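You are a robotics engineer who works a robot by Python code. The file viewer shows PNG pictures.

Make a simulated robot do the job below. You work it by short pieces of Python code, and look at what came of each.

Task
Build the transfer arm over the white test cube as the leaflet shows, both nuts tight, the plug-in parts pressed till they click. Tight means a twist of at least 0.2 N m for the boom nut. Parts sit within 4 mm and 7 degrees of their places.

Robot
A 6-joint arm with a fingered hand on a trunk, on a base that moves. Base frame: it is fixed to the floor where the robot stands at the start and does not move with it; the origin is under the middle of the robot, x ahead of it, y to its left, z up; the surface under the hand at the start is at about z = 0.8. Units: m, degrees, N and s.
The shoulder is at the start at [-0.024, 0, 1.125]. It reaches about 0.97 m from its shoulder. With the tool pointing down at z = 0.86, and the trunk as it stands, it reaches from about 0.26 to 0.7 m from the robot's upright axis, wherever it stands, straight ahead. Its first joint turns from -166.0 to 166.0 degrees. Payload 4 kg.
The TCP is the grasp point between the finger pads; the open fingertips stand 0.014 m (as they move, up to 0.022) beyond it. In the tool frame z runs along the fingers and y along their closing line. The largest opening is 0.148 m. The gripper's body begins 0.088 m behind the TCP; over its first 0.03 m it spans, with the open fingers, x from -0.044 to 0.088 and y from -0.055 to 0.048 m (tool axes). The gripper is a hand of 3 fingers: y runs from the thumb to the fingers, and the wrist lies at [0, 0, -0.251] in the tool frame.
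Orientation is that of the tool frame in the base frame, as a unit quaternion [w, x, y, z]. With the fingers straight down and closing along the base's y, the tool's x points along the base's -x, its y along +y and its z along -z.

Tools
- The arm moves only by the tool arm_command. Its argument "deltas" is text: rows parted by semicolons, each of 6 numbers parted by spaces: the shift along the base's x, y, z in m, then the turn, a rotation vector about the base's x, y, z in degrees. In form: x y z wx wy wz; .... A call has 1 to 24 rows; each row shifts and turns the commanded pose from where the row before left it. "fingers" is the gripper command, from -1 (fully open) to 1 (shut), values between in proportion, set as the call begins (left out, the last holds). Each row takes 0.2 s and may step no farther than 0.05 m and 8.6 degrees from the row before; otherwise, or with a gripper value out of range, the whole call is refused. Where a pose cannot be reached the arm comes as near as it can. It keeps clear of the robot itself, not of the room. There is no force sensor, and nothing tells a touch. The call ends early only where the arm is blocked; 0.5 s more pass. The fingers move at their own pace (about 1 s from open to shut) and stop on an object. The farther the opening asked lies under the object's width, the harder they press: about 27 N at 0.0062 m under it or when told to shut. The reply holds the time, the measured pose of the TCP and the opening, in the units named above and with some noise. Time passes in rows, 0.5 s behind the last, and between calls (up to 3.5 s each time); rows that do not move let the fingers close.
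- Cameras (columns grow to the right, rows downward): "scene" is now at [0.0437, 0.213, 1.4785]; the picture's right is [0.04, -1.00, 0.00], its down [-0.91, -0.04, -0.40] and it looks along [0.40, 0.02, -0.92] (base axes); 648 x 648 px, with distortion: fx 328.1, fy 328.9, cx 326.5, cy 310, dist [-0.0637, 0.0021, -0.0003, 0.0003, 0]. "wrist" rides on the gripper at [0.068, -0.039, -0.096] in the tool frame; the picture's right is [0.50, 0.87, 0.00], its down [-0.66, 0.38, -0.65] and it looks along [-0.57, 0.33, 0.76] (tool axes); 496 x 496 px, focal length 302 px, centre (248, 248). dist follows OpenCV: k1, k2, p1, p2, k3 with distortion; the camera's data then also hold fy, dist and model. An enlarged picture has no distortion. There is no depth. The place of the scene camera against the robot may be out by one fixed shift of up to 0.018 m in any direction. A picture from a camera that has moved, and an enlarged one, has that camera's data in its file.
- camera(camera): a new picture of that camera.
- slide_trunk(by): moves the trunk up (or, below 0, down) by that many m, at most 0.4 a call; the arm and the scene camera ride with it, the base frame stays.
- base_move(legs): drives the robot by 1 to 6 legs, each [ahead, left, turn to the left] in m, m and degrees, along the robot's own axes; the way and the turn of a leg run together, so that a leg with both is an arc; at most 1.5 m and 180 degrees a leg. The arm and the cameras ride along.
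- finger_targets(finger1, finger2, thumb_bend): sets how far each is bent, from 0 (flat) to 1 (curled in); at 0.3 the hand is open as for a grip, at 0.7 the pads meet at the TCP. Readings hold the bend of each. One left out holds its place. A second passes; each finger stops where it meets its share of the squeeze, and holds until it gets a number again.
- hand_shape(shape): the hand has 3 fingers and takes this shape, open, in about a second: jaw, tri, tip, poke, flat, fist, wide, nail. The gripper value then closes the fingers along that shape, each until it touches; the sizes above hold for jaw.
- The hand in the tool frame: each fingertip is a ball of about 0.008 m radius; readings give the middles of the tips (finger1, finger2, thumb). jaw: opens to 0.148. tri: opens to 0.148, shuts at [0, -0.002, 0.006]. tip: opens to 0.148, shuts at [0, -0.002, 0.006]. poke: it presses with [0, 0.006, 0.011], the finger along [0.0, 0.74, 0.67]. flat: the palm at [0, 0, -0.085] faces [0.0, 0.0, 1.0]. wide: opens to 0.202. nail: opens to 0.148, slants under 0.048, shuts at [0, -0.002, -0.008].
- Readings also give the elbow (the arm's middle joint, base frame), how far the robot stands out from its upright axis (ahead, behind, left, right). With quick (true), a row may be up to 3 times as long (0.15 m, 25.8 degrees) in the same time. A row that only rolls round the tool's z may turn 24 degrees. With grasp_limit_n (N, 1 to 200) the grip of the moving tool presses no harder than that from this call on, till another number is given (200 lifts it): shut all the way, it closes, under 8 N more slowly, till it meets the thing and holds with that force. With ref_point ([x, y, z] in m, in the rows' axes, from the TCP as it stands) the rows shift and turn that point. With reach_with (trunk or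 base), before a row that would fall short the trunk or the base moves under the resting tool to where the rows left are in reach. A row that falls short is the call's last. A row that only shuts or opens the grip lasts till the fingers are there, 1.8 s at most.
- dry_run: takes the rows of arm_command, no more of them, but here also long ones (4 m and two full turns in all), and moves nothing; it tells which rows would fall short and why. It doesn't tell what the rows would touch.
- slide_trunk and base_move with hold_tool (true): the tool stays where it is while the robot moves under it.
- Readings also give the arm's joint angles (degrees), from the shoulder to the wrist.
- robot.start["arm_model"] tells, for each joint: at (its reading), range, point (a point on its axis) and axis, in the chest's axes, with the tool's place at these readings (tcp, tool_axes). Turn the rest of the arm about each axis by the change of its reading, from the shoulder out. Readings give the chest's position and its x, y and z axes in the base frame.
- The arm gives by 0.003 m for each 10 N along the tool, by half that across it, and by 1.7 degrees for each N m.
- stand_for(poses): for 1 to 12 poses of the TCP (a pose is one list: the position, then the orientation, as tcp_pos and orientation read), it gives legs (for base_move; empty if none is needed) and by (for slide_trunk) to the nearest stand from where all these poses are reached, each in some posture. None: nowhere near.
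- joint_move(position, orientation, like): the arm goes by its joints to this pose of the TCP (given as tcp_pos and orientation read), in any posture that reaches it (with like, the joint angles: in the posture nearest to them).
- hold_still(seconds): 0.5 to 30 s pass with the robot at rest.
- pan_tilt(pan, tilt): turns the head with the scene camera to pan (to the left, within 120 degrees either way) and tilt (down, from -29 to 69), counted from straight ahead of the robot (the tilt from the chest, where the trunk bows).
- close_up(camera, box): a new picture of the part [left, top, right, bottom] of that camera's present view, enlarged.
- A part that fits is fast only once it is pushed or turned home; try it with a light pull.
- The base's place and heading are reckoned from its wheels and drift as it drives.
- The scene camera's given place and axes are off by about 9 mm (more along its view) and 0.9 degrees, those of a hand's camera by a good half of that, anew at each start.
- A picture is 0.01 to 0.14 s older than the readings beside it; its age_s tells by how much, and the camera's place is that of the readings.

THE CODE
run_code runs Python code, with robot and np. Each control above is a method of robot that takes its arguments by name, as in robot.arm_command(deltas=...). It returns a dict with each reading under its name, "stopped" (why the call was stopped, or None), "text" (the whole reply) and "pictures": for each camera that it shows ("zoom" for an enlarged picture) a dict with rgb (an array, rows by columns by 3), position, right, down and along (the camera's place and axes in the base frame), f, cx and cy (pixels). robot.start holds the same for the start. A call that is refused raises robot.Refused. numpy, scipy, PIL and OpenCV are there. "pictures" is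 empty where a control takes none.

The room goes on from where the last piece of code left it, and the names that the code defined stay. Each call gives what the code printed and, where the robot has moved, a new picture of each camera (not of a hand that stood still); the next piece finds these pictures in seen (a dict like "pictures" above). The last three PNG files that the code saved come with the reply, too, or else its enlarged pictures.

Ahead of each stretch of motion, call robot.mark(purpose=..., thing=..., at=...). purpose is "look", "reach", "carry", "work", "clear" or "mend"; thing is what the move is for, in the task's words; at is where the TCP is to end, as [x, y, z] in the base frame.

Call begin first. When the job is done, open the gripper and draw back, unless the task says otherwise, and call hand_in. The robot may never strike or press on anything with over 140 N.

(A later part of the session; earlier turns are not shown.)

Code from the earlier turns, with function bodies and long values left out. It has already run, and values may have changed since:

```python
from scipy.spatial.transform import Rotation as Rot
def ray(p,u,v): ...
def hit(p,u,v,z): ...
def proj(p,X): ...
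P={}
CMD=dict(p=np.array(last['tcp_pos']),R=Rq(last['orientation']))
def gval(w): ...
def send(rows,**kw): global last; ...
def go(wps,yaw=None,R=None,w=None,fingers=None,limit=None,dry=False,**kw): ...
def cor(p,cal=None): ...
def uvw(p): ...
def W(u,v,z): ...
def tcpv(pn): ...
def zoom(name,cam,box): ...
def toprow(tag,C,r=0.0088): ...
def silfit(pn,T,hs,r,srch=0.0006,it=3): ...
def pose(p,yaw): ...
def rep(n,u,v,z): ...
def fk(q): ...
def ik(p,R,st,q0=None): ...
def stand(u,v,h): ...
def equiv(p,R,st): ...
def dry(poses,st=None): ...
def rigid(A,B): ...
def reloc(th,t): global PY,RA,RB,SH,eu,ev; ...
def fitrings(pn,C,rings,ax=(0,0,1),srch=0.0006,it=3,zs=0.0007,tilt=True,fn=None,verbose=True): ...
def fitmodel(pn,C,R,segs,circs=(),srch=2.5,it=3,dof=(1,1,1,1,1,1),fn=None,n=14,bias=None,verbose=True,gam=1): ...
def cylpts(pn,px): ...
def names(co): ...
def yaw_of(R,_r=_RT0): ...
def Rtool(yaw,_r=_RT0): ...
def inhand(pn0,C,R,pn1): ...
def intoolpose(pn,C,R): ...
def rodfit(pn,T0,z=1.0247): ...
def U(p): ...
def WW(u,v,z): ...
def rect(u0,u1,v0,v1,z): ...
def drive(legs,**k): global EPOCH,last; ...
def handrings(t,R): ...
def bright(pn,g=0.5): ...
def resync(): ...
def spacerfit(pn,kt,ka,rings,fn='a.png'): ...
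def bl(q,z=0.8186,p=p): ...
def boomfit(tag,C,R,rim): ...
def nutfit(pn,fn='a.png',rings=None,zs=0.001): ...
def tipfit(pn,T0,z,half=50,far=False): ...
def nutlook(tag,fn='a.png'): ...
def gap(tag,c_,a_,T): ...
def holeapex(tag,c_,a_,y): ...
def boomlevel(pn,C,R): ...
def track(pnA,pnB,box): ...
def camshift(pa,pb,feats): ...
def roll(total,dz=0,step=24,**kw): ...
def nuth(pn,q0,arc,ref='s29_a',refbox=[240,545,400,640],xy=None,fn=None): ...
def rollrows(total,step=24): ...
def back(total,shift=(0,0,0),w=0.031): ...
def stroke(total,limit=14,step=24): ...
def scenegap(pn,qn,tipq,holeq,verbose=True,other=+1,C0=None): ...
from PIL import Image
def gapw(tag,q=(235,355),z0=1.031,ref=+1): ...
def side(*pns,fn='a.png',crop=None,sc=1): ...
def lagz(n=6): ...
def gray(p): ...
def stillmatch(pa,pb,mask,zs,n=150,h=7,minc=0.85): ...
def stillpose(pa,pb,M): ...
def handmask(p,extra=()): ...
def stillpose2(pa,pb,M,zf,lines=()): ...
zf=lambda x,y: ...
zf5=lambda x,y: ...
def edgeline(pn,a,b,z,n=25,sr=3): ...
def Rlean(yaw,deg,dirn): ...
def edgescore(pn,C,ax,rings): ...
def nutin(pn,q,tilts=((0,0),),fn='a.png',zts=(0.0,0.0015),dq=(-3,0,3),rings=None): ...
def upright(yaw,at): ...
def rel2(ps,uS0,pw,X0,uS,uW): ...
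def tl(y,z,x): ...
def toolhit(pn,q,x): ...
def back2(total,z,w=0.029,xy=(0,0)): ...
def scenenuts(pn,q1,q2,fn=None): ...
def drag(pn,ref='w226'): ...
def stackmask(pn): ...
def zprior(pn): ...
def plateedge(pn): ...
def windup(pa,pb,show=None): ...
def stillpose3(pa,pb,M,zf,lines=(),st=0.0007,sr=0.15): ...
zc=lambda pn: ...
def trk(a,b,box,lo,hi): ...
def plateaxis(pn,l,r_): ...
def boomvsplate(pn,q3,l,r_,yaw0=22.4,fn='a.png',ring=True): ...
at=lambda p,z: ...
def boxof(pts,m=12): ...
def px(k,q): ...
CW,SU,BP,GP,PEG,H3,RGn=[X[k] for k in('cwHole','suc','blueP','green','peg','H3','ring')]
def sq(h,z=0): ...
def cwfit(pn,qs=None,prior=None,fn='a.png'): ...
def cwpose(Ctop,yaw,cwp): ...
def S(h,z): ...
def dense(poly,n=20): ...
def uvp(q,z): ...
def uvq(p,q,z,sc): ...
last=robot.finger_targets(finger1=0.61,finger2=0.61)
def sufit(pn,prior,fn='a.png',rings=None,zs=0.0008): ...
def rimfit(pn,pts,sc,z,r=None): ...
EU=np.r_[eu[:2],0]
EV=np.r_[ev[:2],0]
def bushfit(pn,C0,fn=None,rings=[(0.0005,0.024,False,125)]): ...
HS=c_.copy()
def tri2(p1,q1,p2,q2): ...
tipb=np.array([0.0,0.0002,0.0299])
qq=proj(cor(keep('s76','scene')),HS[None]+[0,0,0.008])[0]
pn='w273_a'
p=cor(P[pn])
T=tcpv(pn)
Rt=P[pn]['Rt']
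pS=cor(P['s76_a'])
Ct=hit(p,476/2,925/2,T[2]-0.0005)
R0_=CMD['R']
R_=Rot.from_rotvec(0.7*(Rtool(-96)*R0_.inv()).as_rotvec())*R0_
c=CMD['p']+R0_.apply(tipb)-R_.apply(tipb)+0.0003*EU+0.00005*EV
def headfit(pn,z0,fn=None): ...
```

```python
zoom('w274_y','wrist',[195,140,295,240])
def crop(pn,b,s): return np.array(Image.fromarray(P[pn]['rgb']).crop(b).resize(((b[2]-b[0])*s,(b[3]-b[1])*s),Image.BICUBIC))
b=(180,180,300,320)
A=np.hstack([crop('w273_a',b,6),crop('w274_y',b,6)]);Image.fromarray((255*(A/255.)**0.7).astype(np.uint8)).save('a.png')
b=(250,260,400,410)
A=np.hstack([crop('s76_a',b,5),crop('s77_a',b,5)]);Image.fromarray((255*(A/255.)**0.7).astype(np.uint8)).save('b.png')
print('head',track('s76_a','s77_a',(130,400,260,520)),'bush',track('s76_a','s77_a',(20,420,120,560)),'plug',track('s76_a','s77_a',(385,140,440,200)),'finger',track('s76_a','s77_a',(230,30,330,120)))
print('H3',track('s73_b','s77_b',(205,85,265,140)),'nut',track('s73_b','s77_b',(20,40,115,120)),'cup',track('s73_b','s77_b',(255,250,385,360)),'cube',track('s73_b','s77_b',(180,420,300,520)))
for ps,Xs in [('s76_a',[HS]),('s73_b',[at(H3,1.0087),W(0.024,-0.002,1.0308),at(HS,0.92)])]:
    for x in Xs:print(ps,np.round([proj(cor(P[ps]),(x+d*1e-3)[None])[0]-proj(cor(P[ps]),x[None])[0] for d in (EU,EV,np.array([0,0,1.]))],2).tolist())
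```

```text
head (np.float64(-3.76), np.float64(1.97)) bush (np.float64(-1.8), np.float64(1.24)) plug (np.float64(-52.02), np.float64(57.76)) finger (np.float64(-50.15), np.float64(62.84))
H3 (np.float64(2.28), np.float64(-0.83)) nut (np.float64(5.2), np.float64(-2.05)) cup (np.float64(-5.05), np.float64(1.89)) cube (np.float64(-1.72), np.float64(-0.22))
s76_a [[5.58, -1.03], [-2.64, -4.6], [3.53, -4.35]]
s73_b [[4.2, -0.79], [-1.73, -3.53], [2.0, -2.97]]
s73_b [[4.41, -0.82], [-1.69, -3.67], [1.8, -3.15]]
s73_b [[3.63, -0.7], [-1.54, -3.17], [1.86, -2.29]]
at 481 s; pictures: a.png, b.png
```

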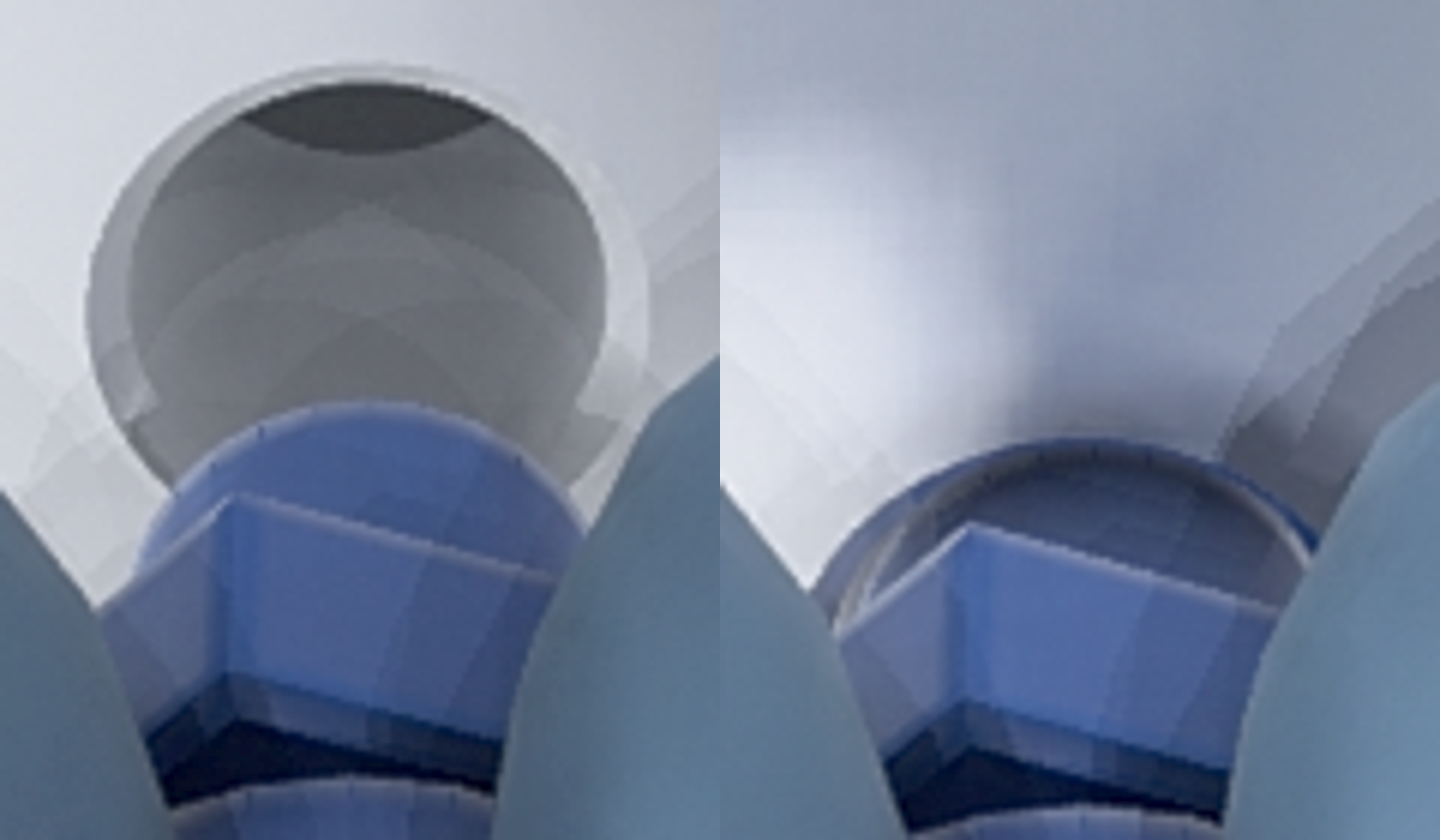

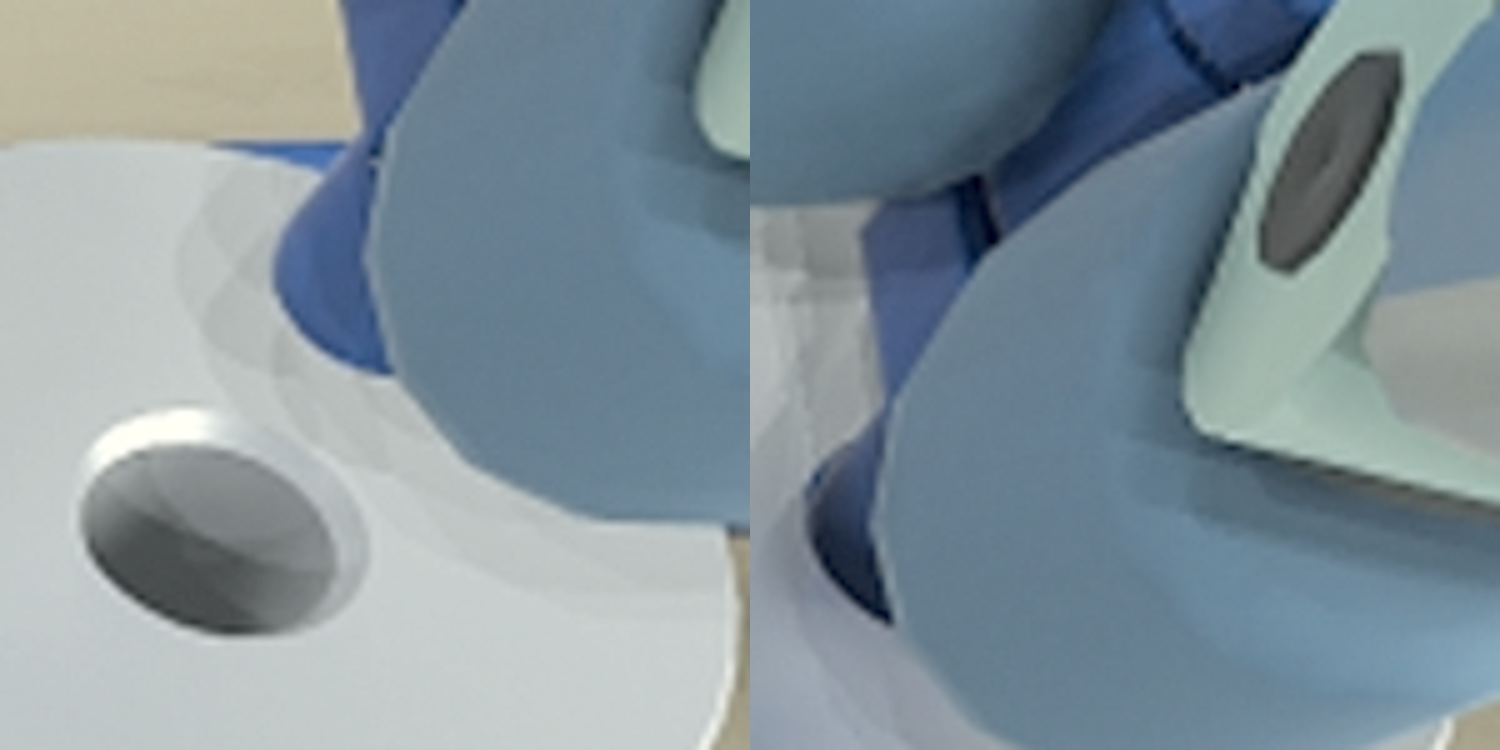

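```python
c=CMD['p']+0.0007*EU-0.0003*EV
robot.mark(purpose='mend',thing='blue plug',at=(c-[0,0,0.004]).tolist())
go([c+[0,0,0.006]],vmax=0.003,v0=0.003,v1=0.002)
zoom('w275_y','wrist',[195,140,295,240]);zoom('w275_z','wrist',[222,170,264,212])
zoom('s78_a','scene',[int(v) for v in np.r_[qq-30,qq+30]]);zoom('s78_b','scene',[455,195,535,275])
b=(180,180,300,320)
A=np.hstack([crop('w273_a',b,6),crop('w275_y',b,6)]);Image.fromarray((255*(A/255.)**0.7).astype(np.uint8)).save('a.png')
b=(250,260,400,410)
A=np.hstack([crop('s76_a',b,5),crop('s78_a',b,5)]);Image.fromarray((255*(A/255.)**0.7).astype(np.uint8)).save('b.png')
print('head',track('s76_a','s78_a',(130,400,260,520)),'bush',track('s76_a','s78_a',(20,420,120,560)),'plug',track('s76_a','s78_a',(385,140,440,200)))
print('H3',track('s73_b','s78_b',(205,85,265,140)),'nut',track('s73_b','s78_b',(20,40,115,120)),'cup',track('s73_b','s78_b',(255,250,385,360)),'cube',track('s73_b','s78_b',(180,420,300,520)))
print(last['fingertips'],tcpv('w275_y')-CMD['p'])
```

```text
tcp [0.3251 0.0797 1.0729] err mm [ 0.7  0.1 -4.1] yaw -96.00 tilt [0.34 0.31] roterr [ 0.19 -0.07  0.  ] w 0.0086 stopped None
head (np.float64(-5.23), np.float64(0.01)) bush (np.float64(-3.97), np.float64(-1.03)) plug (np.float64(-44.21), np.float64(45.84))
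H3 (np.float64(-0.68), np.float64(-0.89)) nut (np.float64(-0.11), np.float64(-0.2)) cup (np.float64(-4.2), np.float64(-0.42)) cube (np.float64(0.45), np.float64(0.05))
[[0.0097, 0.0058, 0.0046], [-0.0089, 0.0045, 0.0047], [0.0, -0.0108, 0.0052]] [ 0.0006  0.0001 -0.0013]
at 482 s; pictures: scene, wrist, a.png, b.png
```

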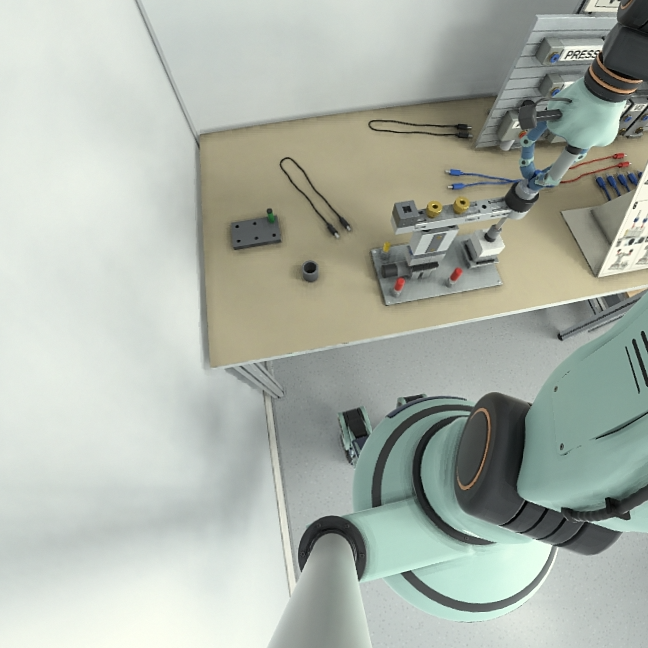

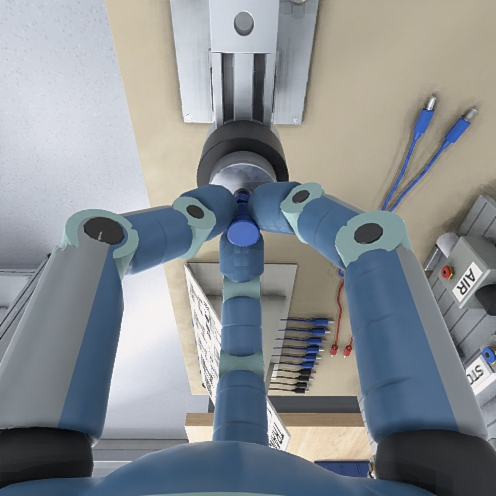

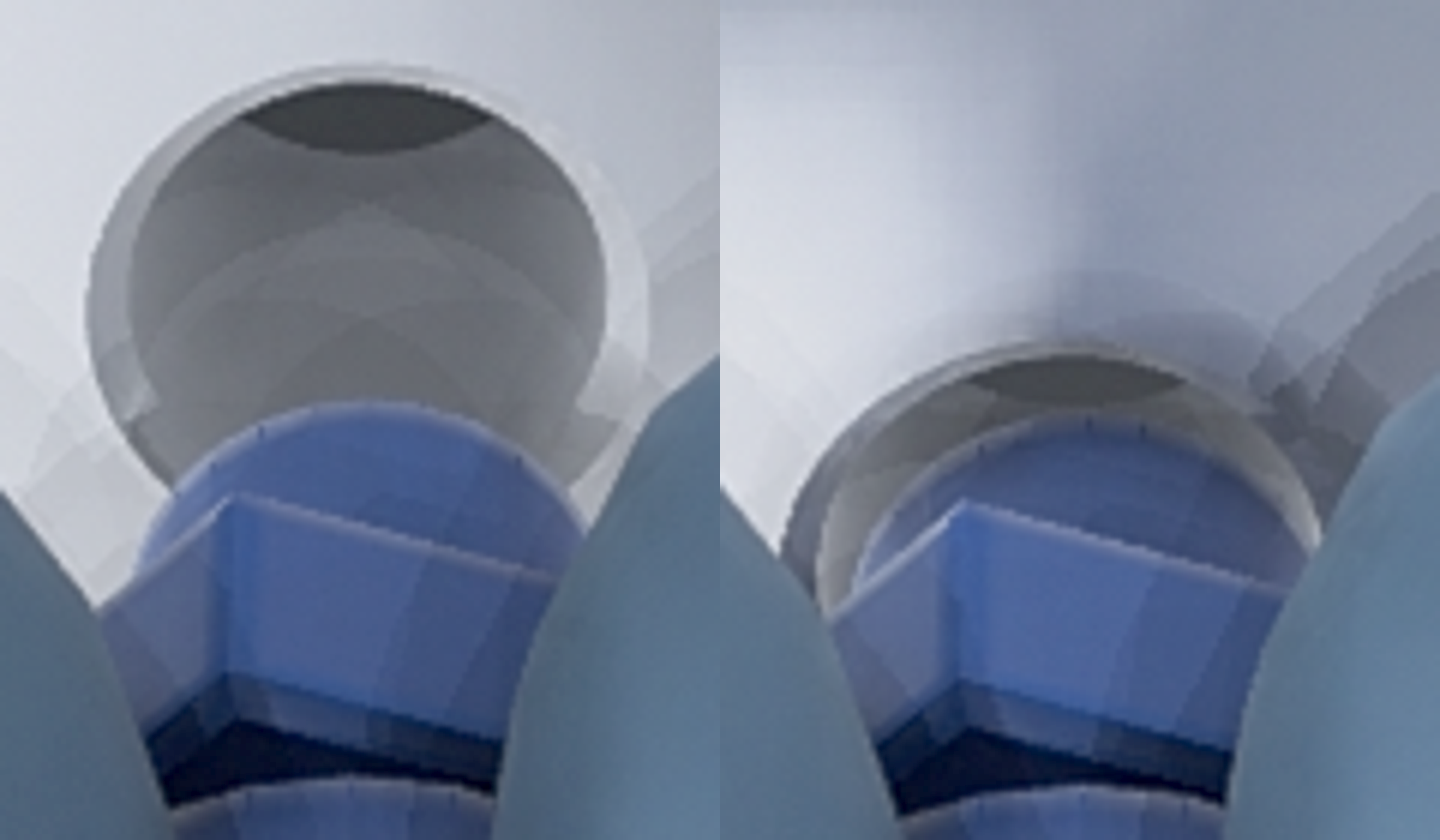

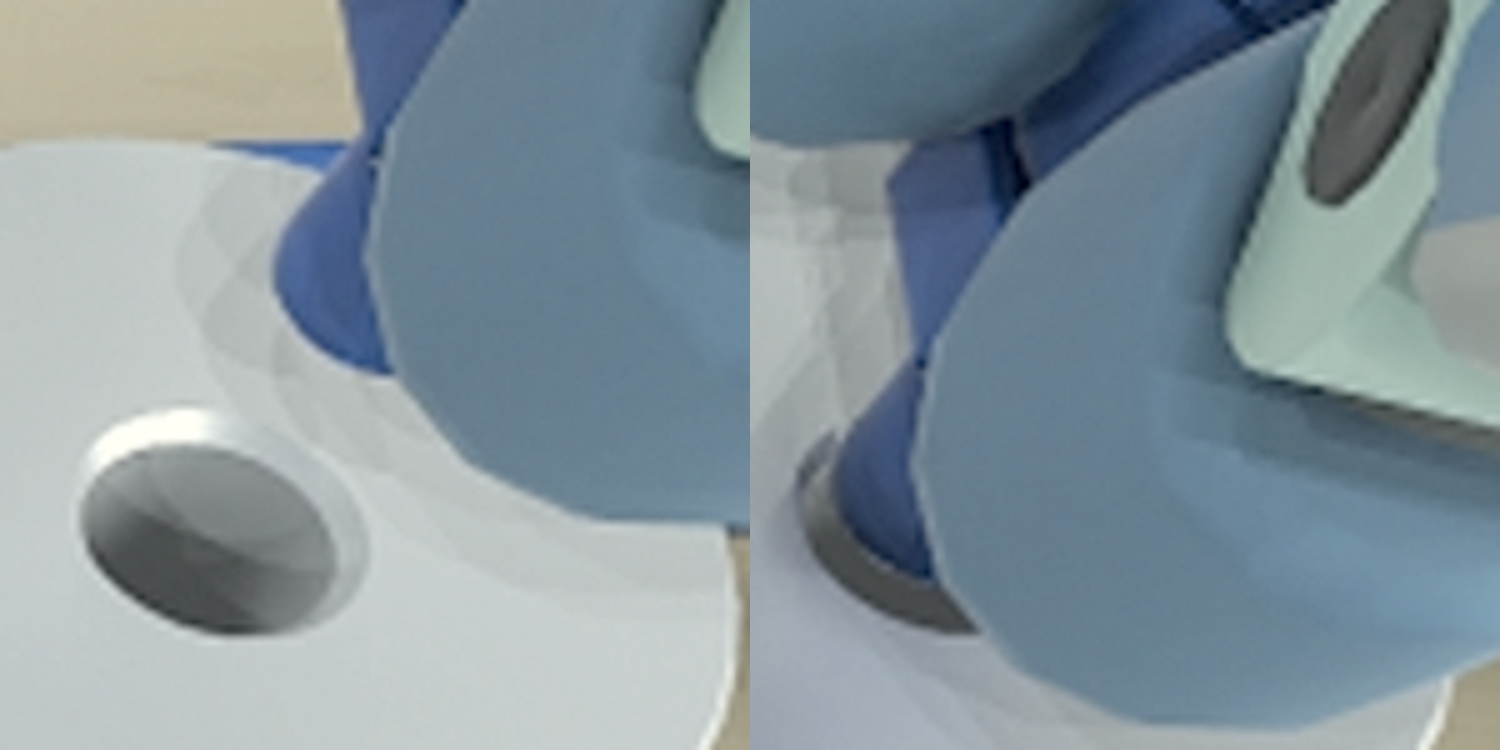

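```python
cw=lambda L:[(180+(x-720)/6,180+y/6) for x,y in L]
cs=lambda L,o=750:[(250+(x-o)/5,260+y/5) for x,y in L]
mw=cw([(781,560),(830,450),(930,370),(1070,340),(1180,365),(1270,425)]);tw=cw([(857,590),(900,500),(980,440),(1098,410),(1210,445),(1290,510)])
ms=cs([(835,432),(805,462),(795,497),(812,550),(870,607),(930,630),(975,635)]);ts=cs([(833,485),(842,525),(880,562),(928,579)])
print('mouth wrist',rimfit('w275_y',mw,1,1.0465,0.005),'scene',rimfit('s78_a',ms,1,1.0465,0.005))
for z in (1.0465,1.047,1.0475,1.048,1.0485):print(z,'tip wrist',rimfit('w275_y',tw,1,z,0.004),'scene',rimfit('s78_a',ts,1,z,0.004))
```

```text
mouth wrist (array([137.22,  -4.73]), np.float64(5.0), np.float64(0.11)) scene (array([137.06,  -3.73]), np.float64(5.0), np.float64(0.09))
1.0465 tip wrist (array([137.5 ,  -4.37]), np.float64(4.0), np.float64(0.06)) scene (array([137.53,  -2.76]), np.float64(4.0), np.float64(0.12))
1.047 tip wrist (array([137.21,  -4.36]), np.float64(4.0), np.float64(0.06)) scene (array([137.05,  -3.13]), np.float64(4.0), np.float64(0.12))
1.0475 tip wrist (array([136.92,  -4.35]), np.float64(4.0), np.float64(0.07)) scene (array([136.57,  -3.49]), np.float64(4.0), np.float64(0.12))
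1.048 tip wrist (array([136.63,  -4.34]), np.float64(4.0), np.float64(0.07)) scene (array([136.08,  -3.85]), np.float64(4.0), np.float64(0.12))
1.0485 tip wrist (array([136.34,  -4.33]), np.float64(4.0), np.float64(0.07)) scene (array([135.6 ,  -4.22]), np.float64(4.0), np.float64(0.12))
at 482 s; pictures: none, as the robot has not moved
```

```python
c=CMD['p']+0.0004*EU-0.0004*EV
robot.mark(purpose='carry',thing='blue plug',at=(c-[0,0,0.011]).tolist())
send([list(c-CMD['p'])+[0,0,0],[0,0,-0.001,0,0,0],[0,0,-0.0015,0,0,0],[0,0,-0.0015,0,0,0],[0,0,-0.001,0,0,0]])
def chk(k,ks,ref='s78'):
    zoom(f'w{k}_y','wrist',[195,140,295,240]);zoom(f's{ks}_a','scene',[int(v) for v in np.r_[qq-30,qq+30]]);zoom(f's{ks}_b','scene',[455,195,535,275])
    b=(180,180,300,320);b2=(250,260,400,410)
    A=np.hstack([crop('w275_y',b,6),crop(f'w{k}_y',b,6)]);Image.fromarray((255*(A/255.)**0.7).astype(np.uint8)).save('a.png')
    side(ref+'_a',f's{ks}_a',fn='b.png',sc=1.2)
    f=lambda t:np.round(t,1).tolist()
    print('head',f(track(ref+'_a',f's{ks}_a',(130,400,260,520))),'bush',f(track(ref+'_a',f's{ks}_a',(20,420,120,560))),'plug',f(track(ref+'_a',f's{ks}_a',(341,186,396,246))))
    print('H3',f(track(ref+'_b',f's{ks}_b',(205,85,265,140))),'nut',f(track(ref+'_b',f's{ks}_b',(20,40,115,120))),'cup',f(track(ref+'_b',f's{ks}_b',(255,250,385,360))),'cube',f(track(ref+'_b',f's{ks}_b',(180,420,300,520))))
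    print('wrist: plug',f(track('w275_y',f'w{k}_y',(205,290,265,400))),'rim',f(track('w275_y',f'w{k}_y',(170,90,310,150))))
    print(last['fingertips'],np.round((tcpv(f'w{k}_y')-CMD['p'])*1e3,2))
chk(276,79)
```

```text
tcp [0.3266 0.0787 1.0675] err mm [ 2.4 -0.3 -4.5] yaw -96.00 tilt [0.26 0.39] roterr [0.27 0.   0.  ] w 0.0086 stopped None
head [1.5, 0.8] bush [0.3, 1.1] plug [-11.8, 25.9]
H3 [0.4, 0.2] nut [1.0, -0.0] cup [0.3, 0.9] cube [-0.3, 0.0]
wrist: plug [0.5, 1.4] rim [3.2, 19.3]
[[0.0097, 0.0058, 0.0046], [-0.0089, 0.0045, 0.0047], [0.0, -0.0108, 0.0052]] [ 0.59 -0.19 -1.63]
at 483 s; pictures: scene, wrist, a.png, b.png
```

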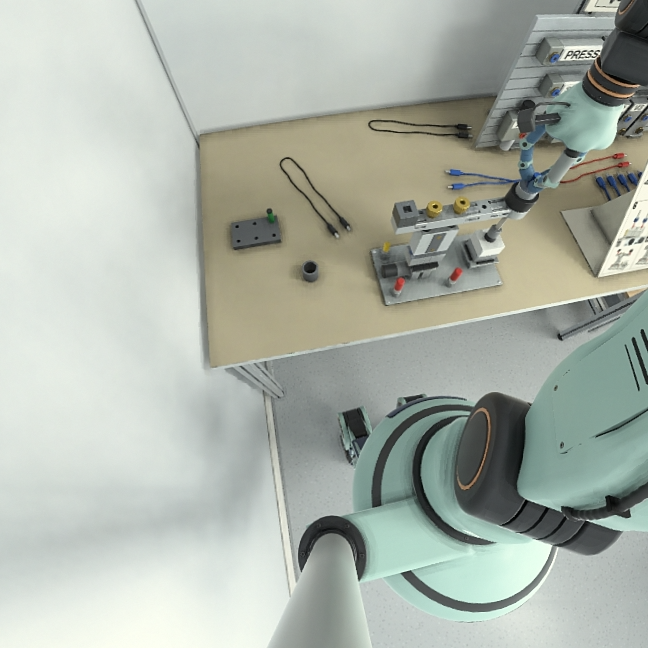

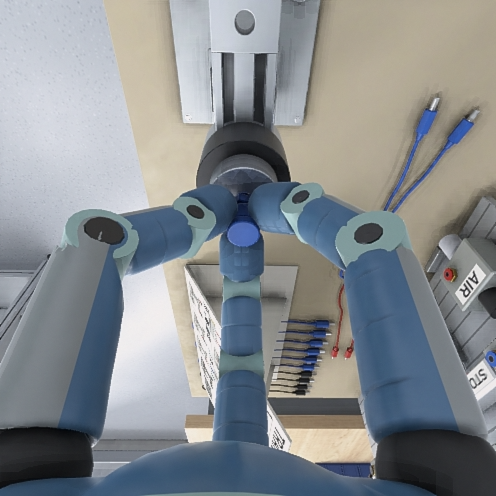

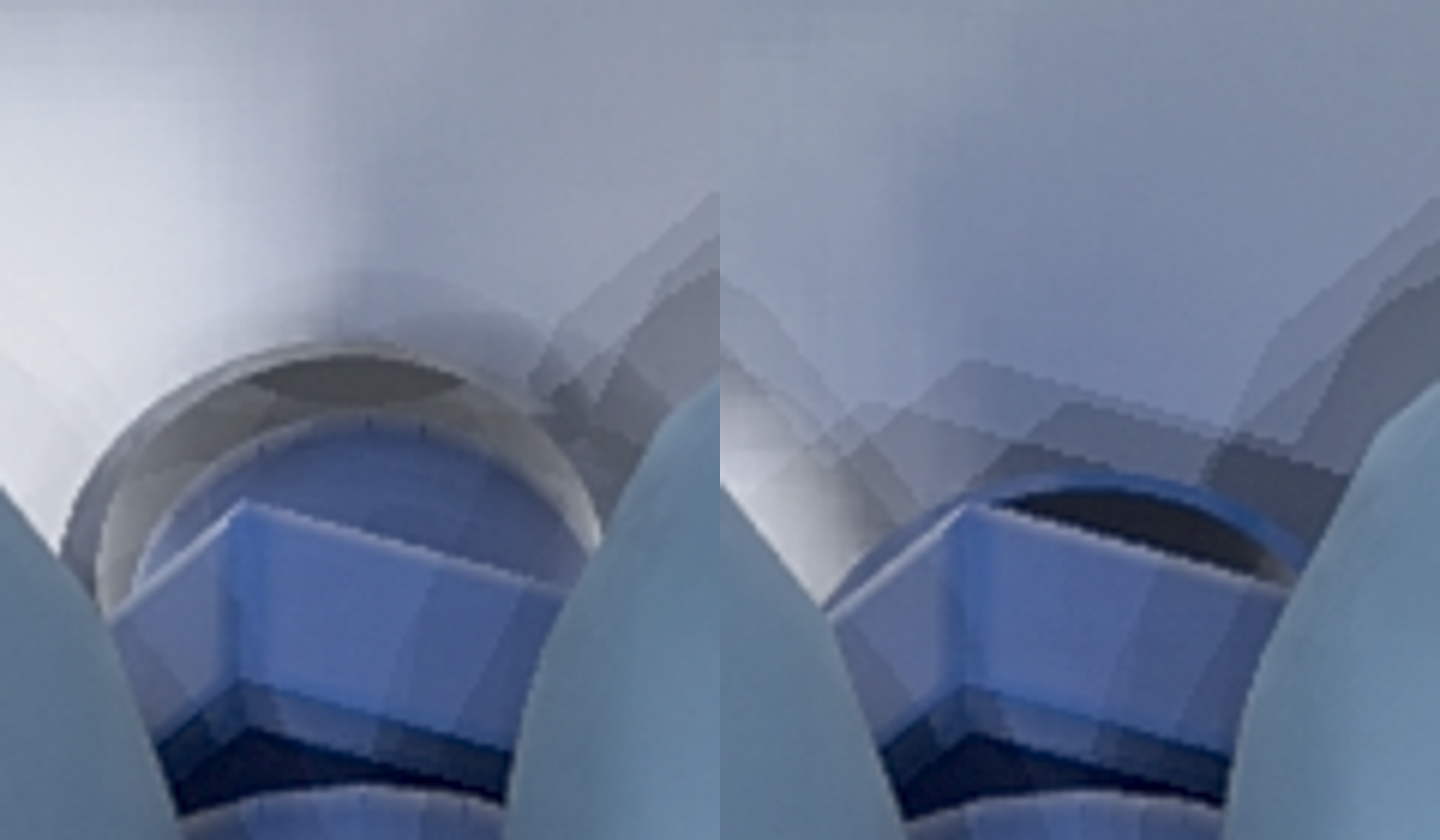

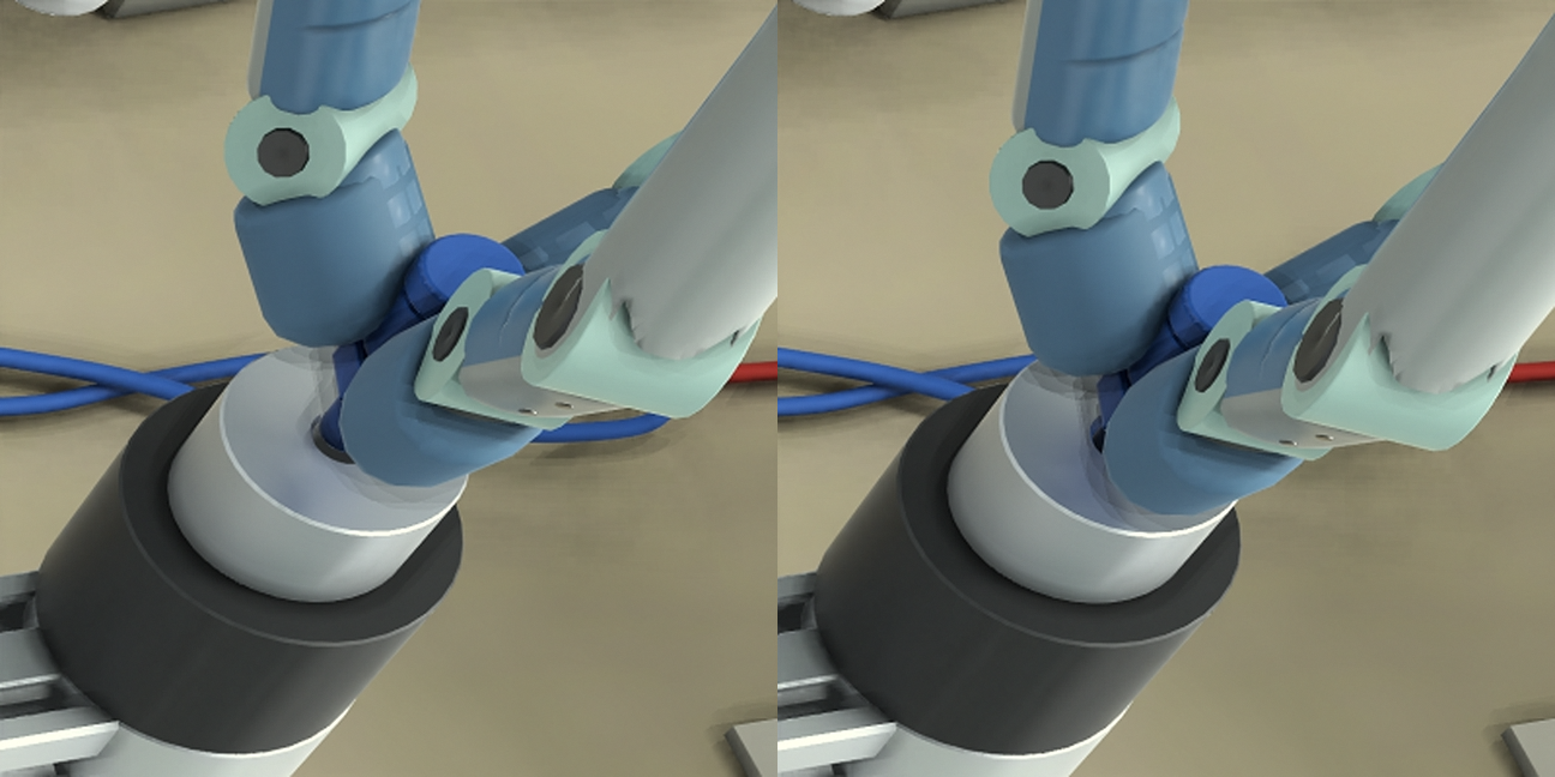

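```python
c=CMD['p'].copy()
robot.mark(purpose='work',thing='blue plug',at=(c+0.0038*EU-[0,0,0.0155]).tolist())
go([c-[0,0,0.007]],vmax=0.002,v0=0.002,v1=0.001)
chk(277,80)
```

```text
tcp [0.3258 0.0785 1.063 ] err mm [ 1.6 -0.5 -2. ] yaw -96.00 tilt [0.51 0.46] roterr [ 0.34 -0.24  0.  ] w 0.0091 stopped None
head [3.2, 2.8] bush [6.1, 7.7] plug [-25.0, 48.2]
H3 [5.7, 3.4] nut [7.9, 0.8] cup [17.1, 13.7] cube [-0.6, 0.2]
wrist: plug [121.9, -89.1] rim [10.6, 50.1]
[[0.0094, 0.0052, 0.005], [-0.0089, 0.0045, 0.0047], [0.0, -0.0108, 0.0052]] [ 0.54 -0.14 -0.8 ]
at 485 s; pictures: scene, wrist, a.png, b.png
```

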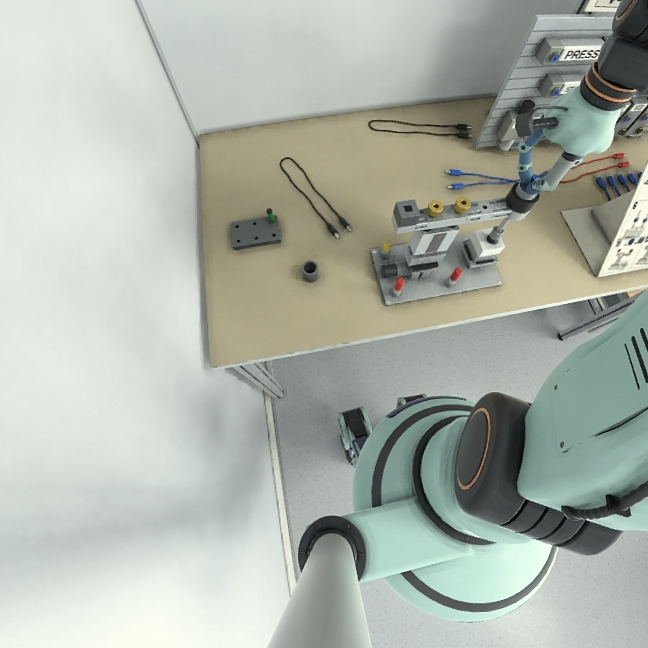

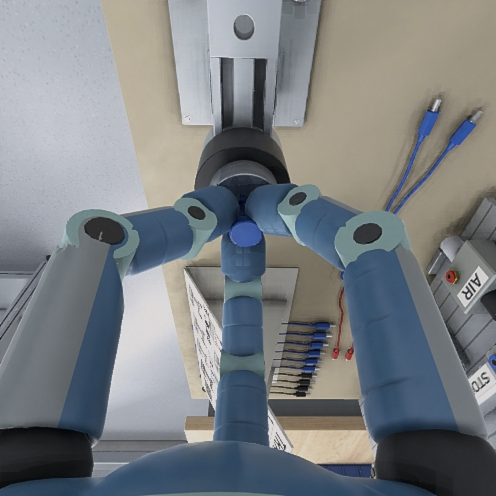

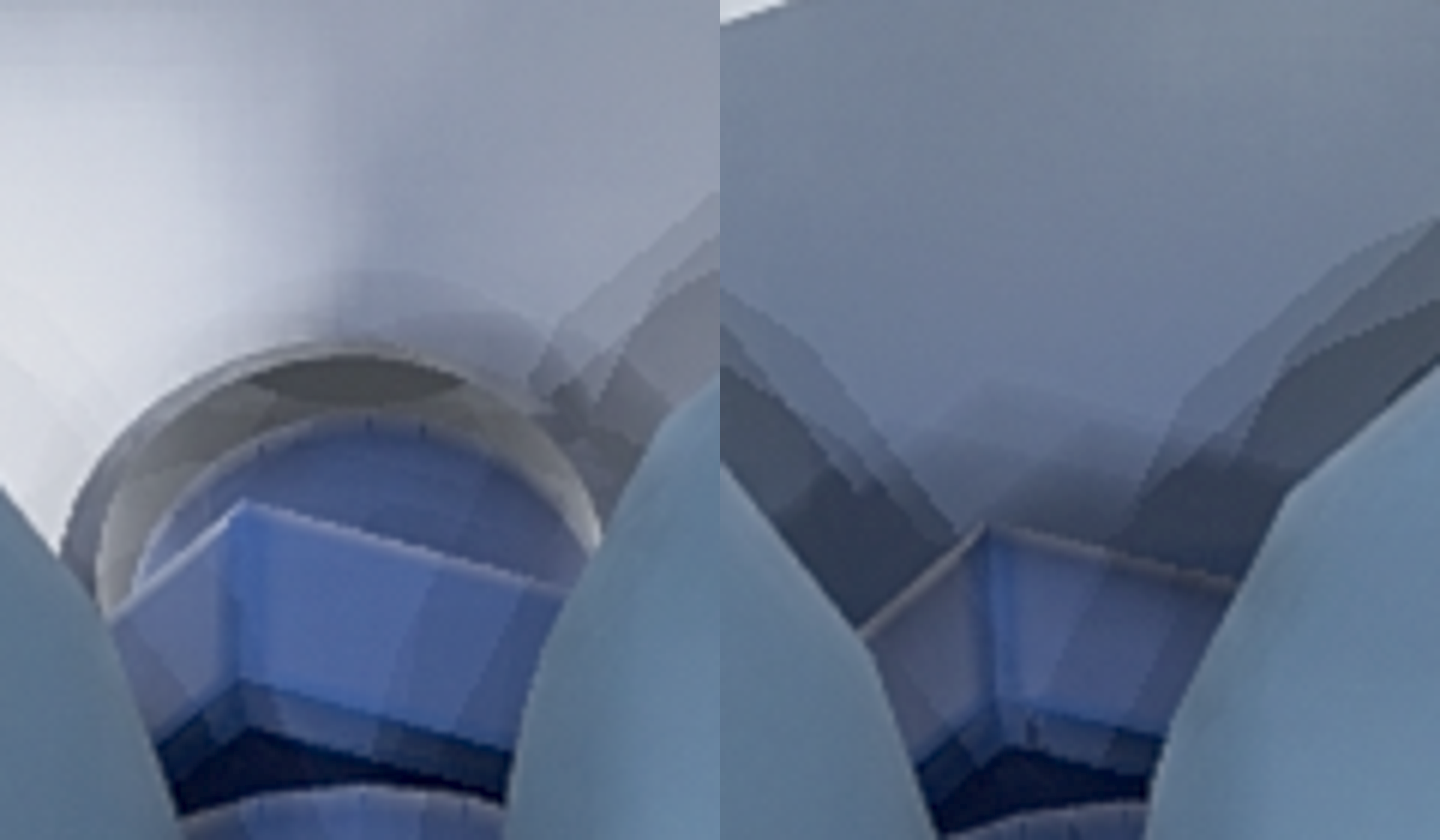

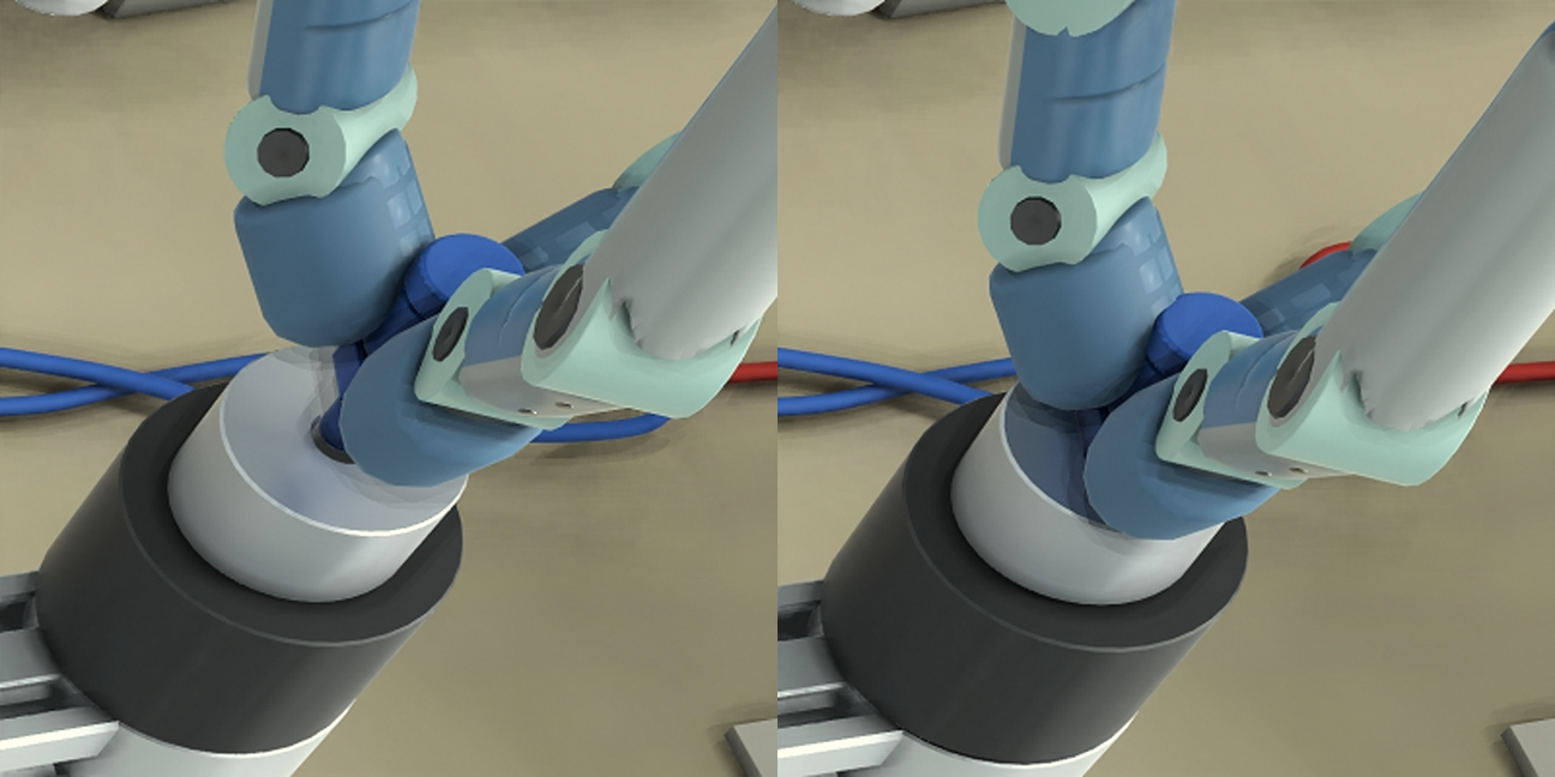

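```python
zoom('w277_a','wrist',[195,160,295,260]);side('w274_a','w277_a',fn='a.png',sc=1.5)
side('s78_b','s80_b',fn='b.png',sc=1.2)
zoom('w277_b','wrist',[140,0,350,270]) if False else None
zoom('w277_c','wrist',[140,0,350,210]);side('w277_c',fn='c.png',sc=2)
print(last['text'])
```

```text
clock: 484.6
tcp_pos: [0.3258, 0.0785, 1.063]
orientation: [0.0, 0.743, 0.669, 0.006]
width: 0.0091
shape: jaw
bend: [0.69, 0.69, 0.68]
fingertips: [[0.0094, 0.0052, 0.005], [-0.0089, 0.0045, 0.0047], [0.0, -0.0108, 0.0052]]
joint angles: [32.7, 7.5, 0.0, 110.9, 5.6, 55.0, -5.9]
elbow: [0.0239, 0.1363, 1.481]
joints allow a turn about the tool's z of: [170.0, -160.0]
trunk travel left (down, up): [-0.275, 0.042]
robot x, y, heading: [-0.0818, 0.1399, 23.9]
stands out: [0.406, 0.278, 0.343, 0.278]
chest position: [-0.1324, 0.1182, 1.13]
chest axes: [[0.9082, 0.397, -0.1322], [-0.4005, 0.9163, 0.0001], [0.1212, 0.0529, 0.9912]]
head pan, tilt: [-12.0, 68.7]
at 485 s; pictures: a.png, b.png, c.png
```

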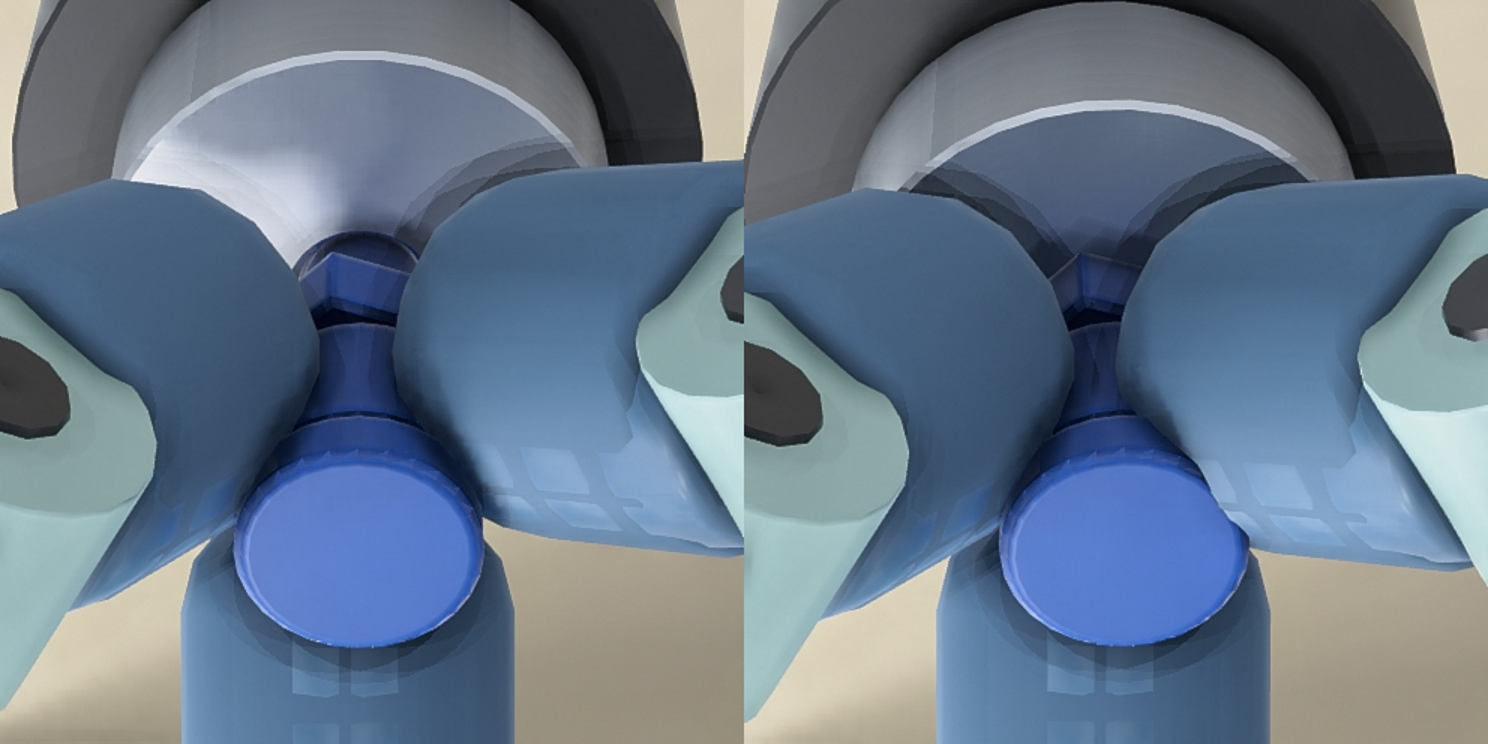

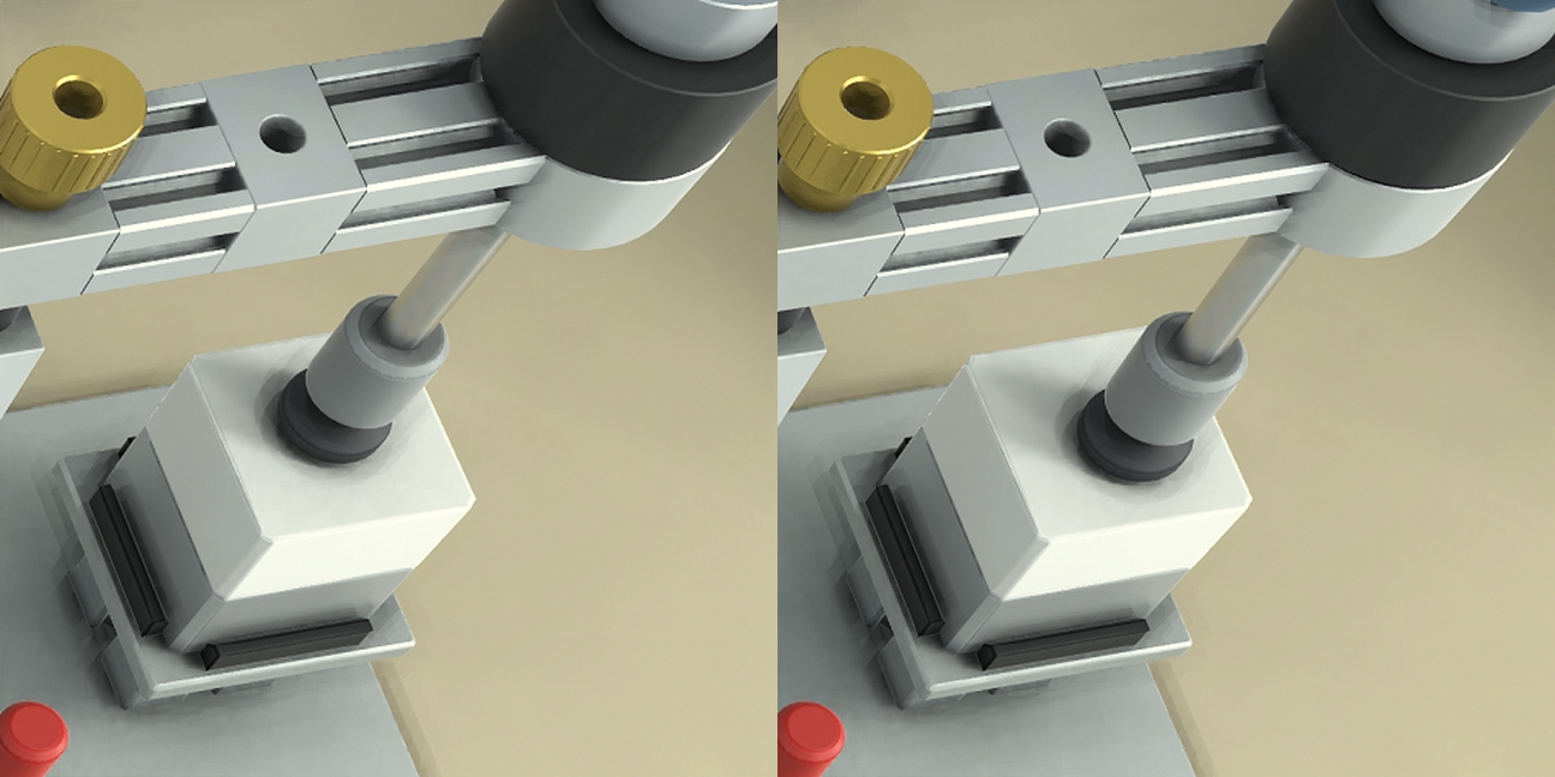

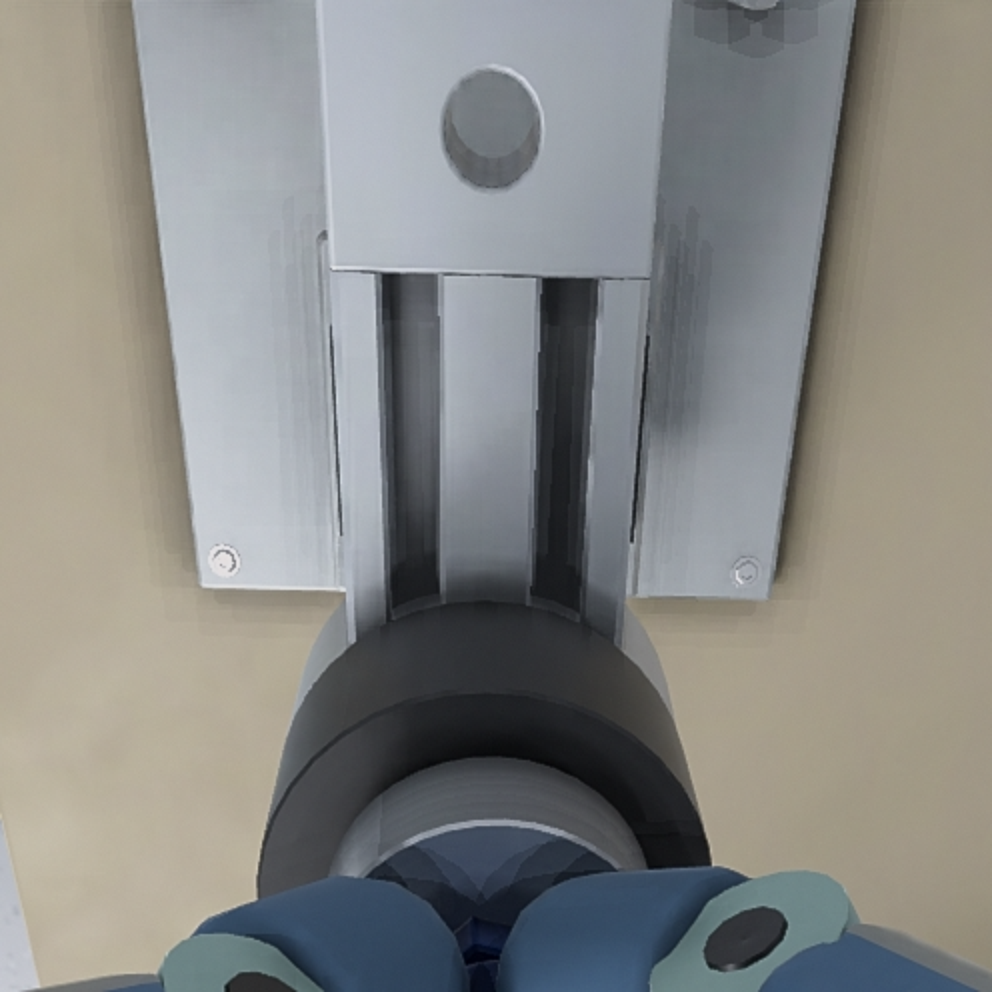

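```python
def tl(pn,q,zt):
    p=cor(P[pn]);T=tcpv(pn);Rt=P[pn]['Rt'];n=Rt.apply([0,0,1]);d=ray(p,*q);Xq=p['position']+d*((T+n*zt-p['position'])@n)/(d@n);t=Rt.inv().apply(Xq-T)*1e3
    return np.round([t[:2]@[0.866,-0.5],t[:2]@[0.5,0.866]],2)   # toward the camera, picture right
# hex corner against the plug's axis, from the view in the holder
p=cor(P['w270_a']);hc=hit(p,431/2,336/2,0.8115)-hit(p,465/2,659/2,0.8309);t=P['w270_a']['Rt'].inv().apply(hc)*1e3;print('corner',t[:2]@[0.866,-0.5],t[:2]@[0.5,0.866])
print('w272 corner',tl('w272_a',(443/2,333/2),0.0199),'tip',tl('w272_a',(481/2,299/2),0.0299),'top',tl('w272_a',(485/2,735/2),0.0005))
print('now corner',tl('w277_a',((1081-744)/1.5,253/1.5),0.0197),'top',tl('w277_a',((1125-744)/1.5,553/1.5),0.0003))
for z in (0.019,0.020,0.021,0.022,0.023):print(z,'rim',tl('w277_a',((1113-744)/1.5,100/1.5),z+0.0005)-[17,0],'low rim',tl('w277_a',((1113-744)/1.5,1/1.5),z+0.0137)-[17,0])
print('jam: corner',tl('w274_a',(332/1.5,253/1.5),0.0195),[ (z,tl('w274_a',(360/1.5,50/1.5),z+0.0005)-[17,0]) for z in (0.028,0.029)])
```

```text
corner 7.831489194081399 -2.0341346705833434
w272 corner [ 7.8  -1.36] tip [3.67 0.2 ] top [0.06 0.72]
now corner [ 7.7  -1.07] top [0.09 1.69]
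0.019 rim [0.9  0.93] low rim [0.73 0.79]
0.02 rim [0.38 0.92] low rim [0.26 0.78]
0.021 rim [-0.14  0.9 ] low rim [-0.21  0.77]
0.022 rim [-0.66  0.89] low rim [-0.68  0.75]
0.023 rim [-1.17  0.87] low rim [-1.15  0.74]
jam: corner [ 7.82 -1.36] [(0.028, array([-0.46,  0.28])), (0.029, array([-0.95,  0.26]))]
at 485 s; pictures: none, as the robot has not moved
```

```python
c=CMD['p'].copy()
robot.mark(purpose='mend',thing='blue plug',at=(c+[0,0,0.0055]).tolist())
send([[0,0,0.001,0,0,0],[0,0,0.001,0,0,0]])
send([[0,0,0,0,0,0],[0,0,0.0015,0,0,0],[0,0,0.002,0,0,0]],fingers=gval(0.022))
zoom('w278_a','wrist',[195,160,295,260]);side('w278_a',fn='a.png',sc=2)
zoom('s81_a','scene',[int(v) for v in np.r_[qq-30,qq+30]]);zoom('s81_b','scene',[455,195,535,275]);side('s81_a','s81_b',fn='b.png',sc=1.2)
```

```text
tcp [0.3243 0.0787 1.0659] err mm [ 0.1 -0.3 -1.1] yaw -96.00 tilt [0.51 0.46] roterr [ 0.34 -0.24  0.  ] w 0.0091 stopped None
tcp [0.3243 0.0791 1.0692] err mm [ 0.1  0.1 -1.3] yaw -96.08 tilt [0.34 0.31] roterr [ 0.19 -0.07 -0.08] w 0.0214 stopped None
at 487 s; pictures: scene, wrist, a.png, b.png
```

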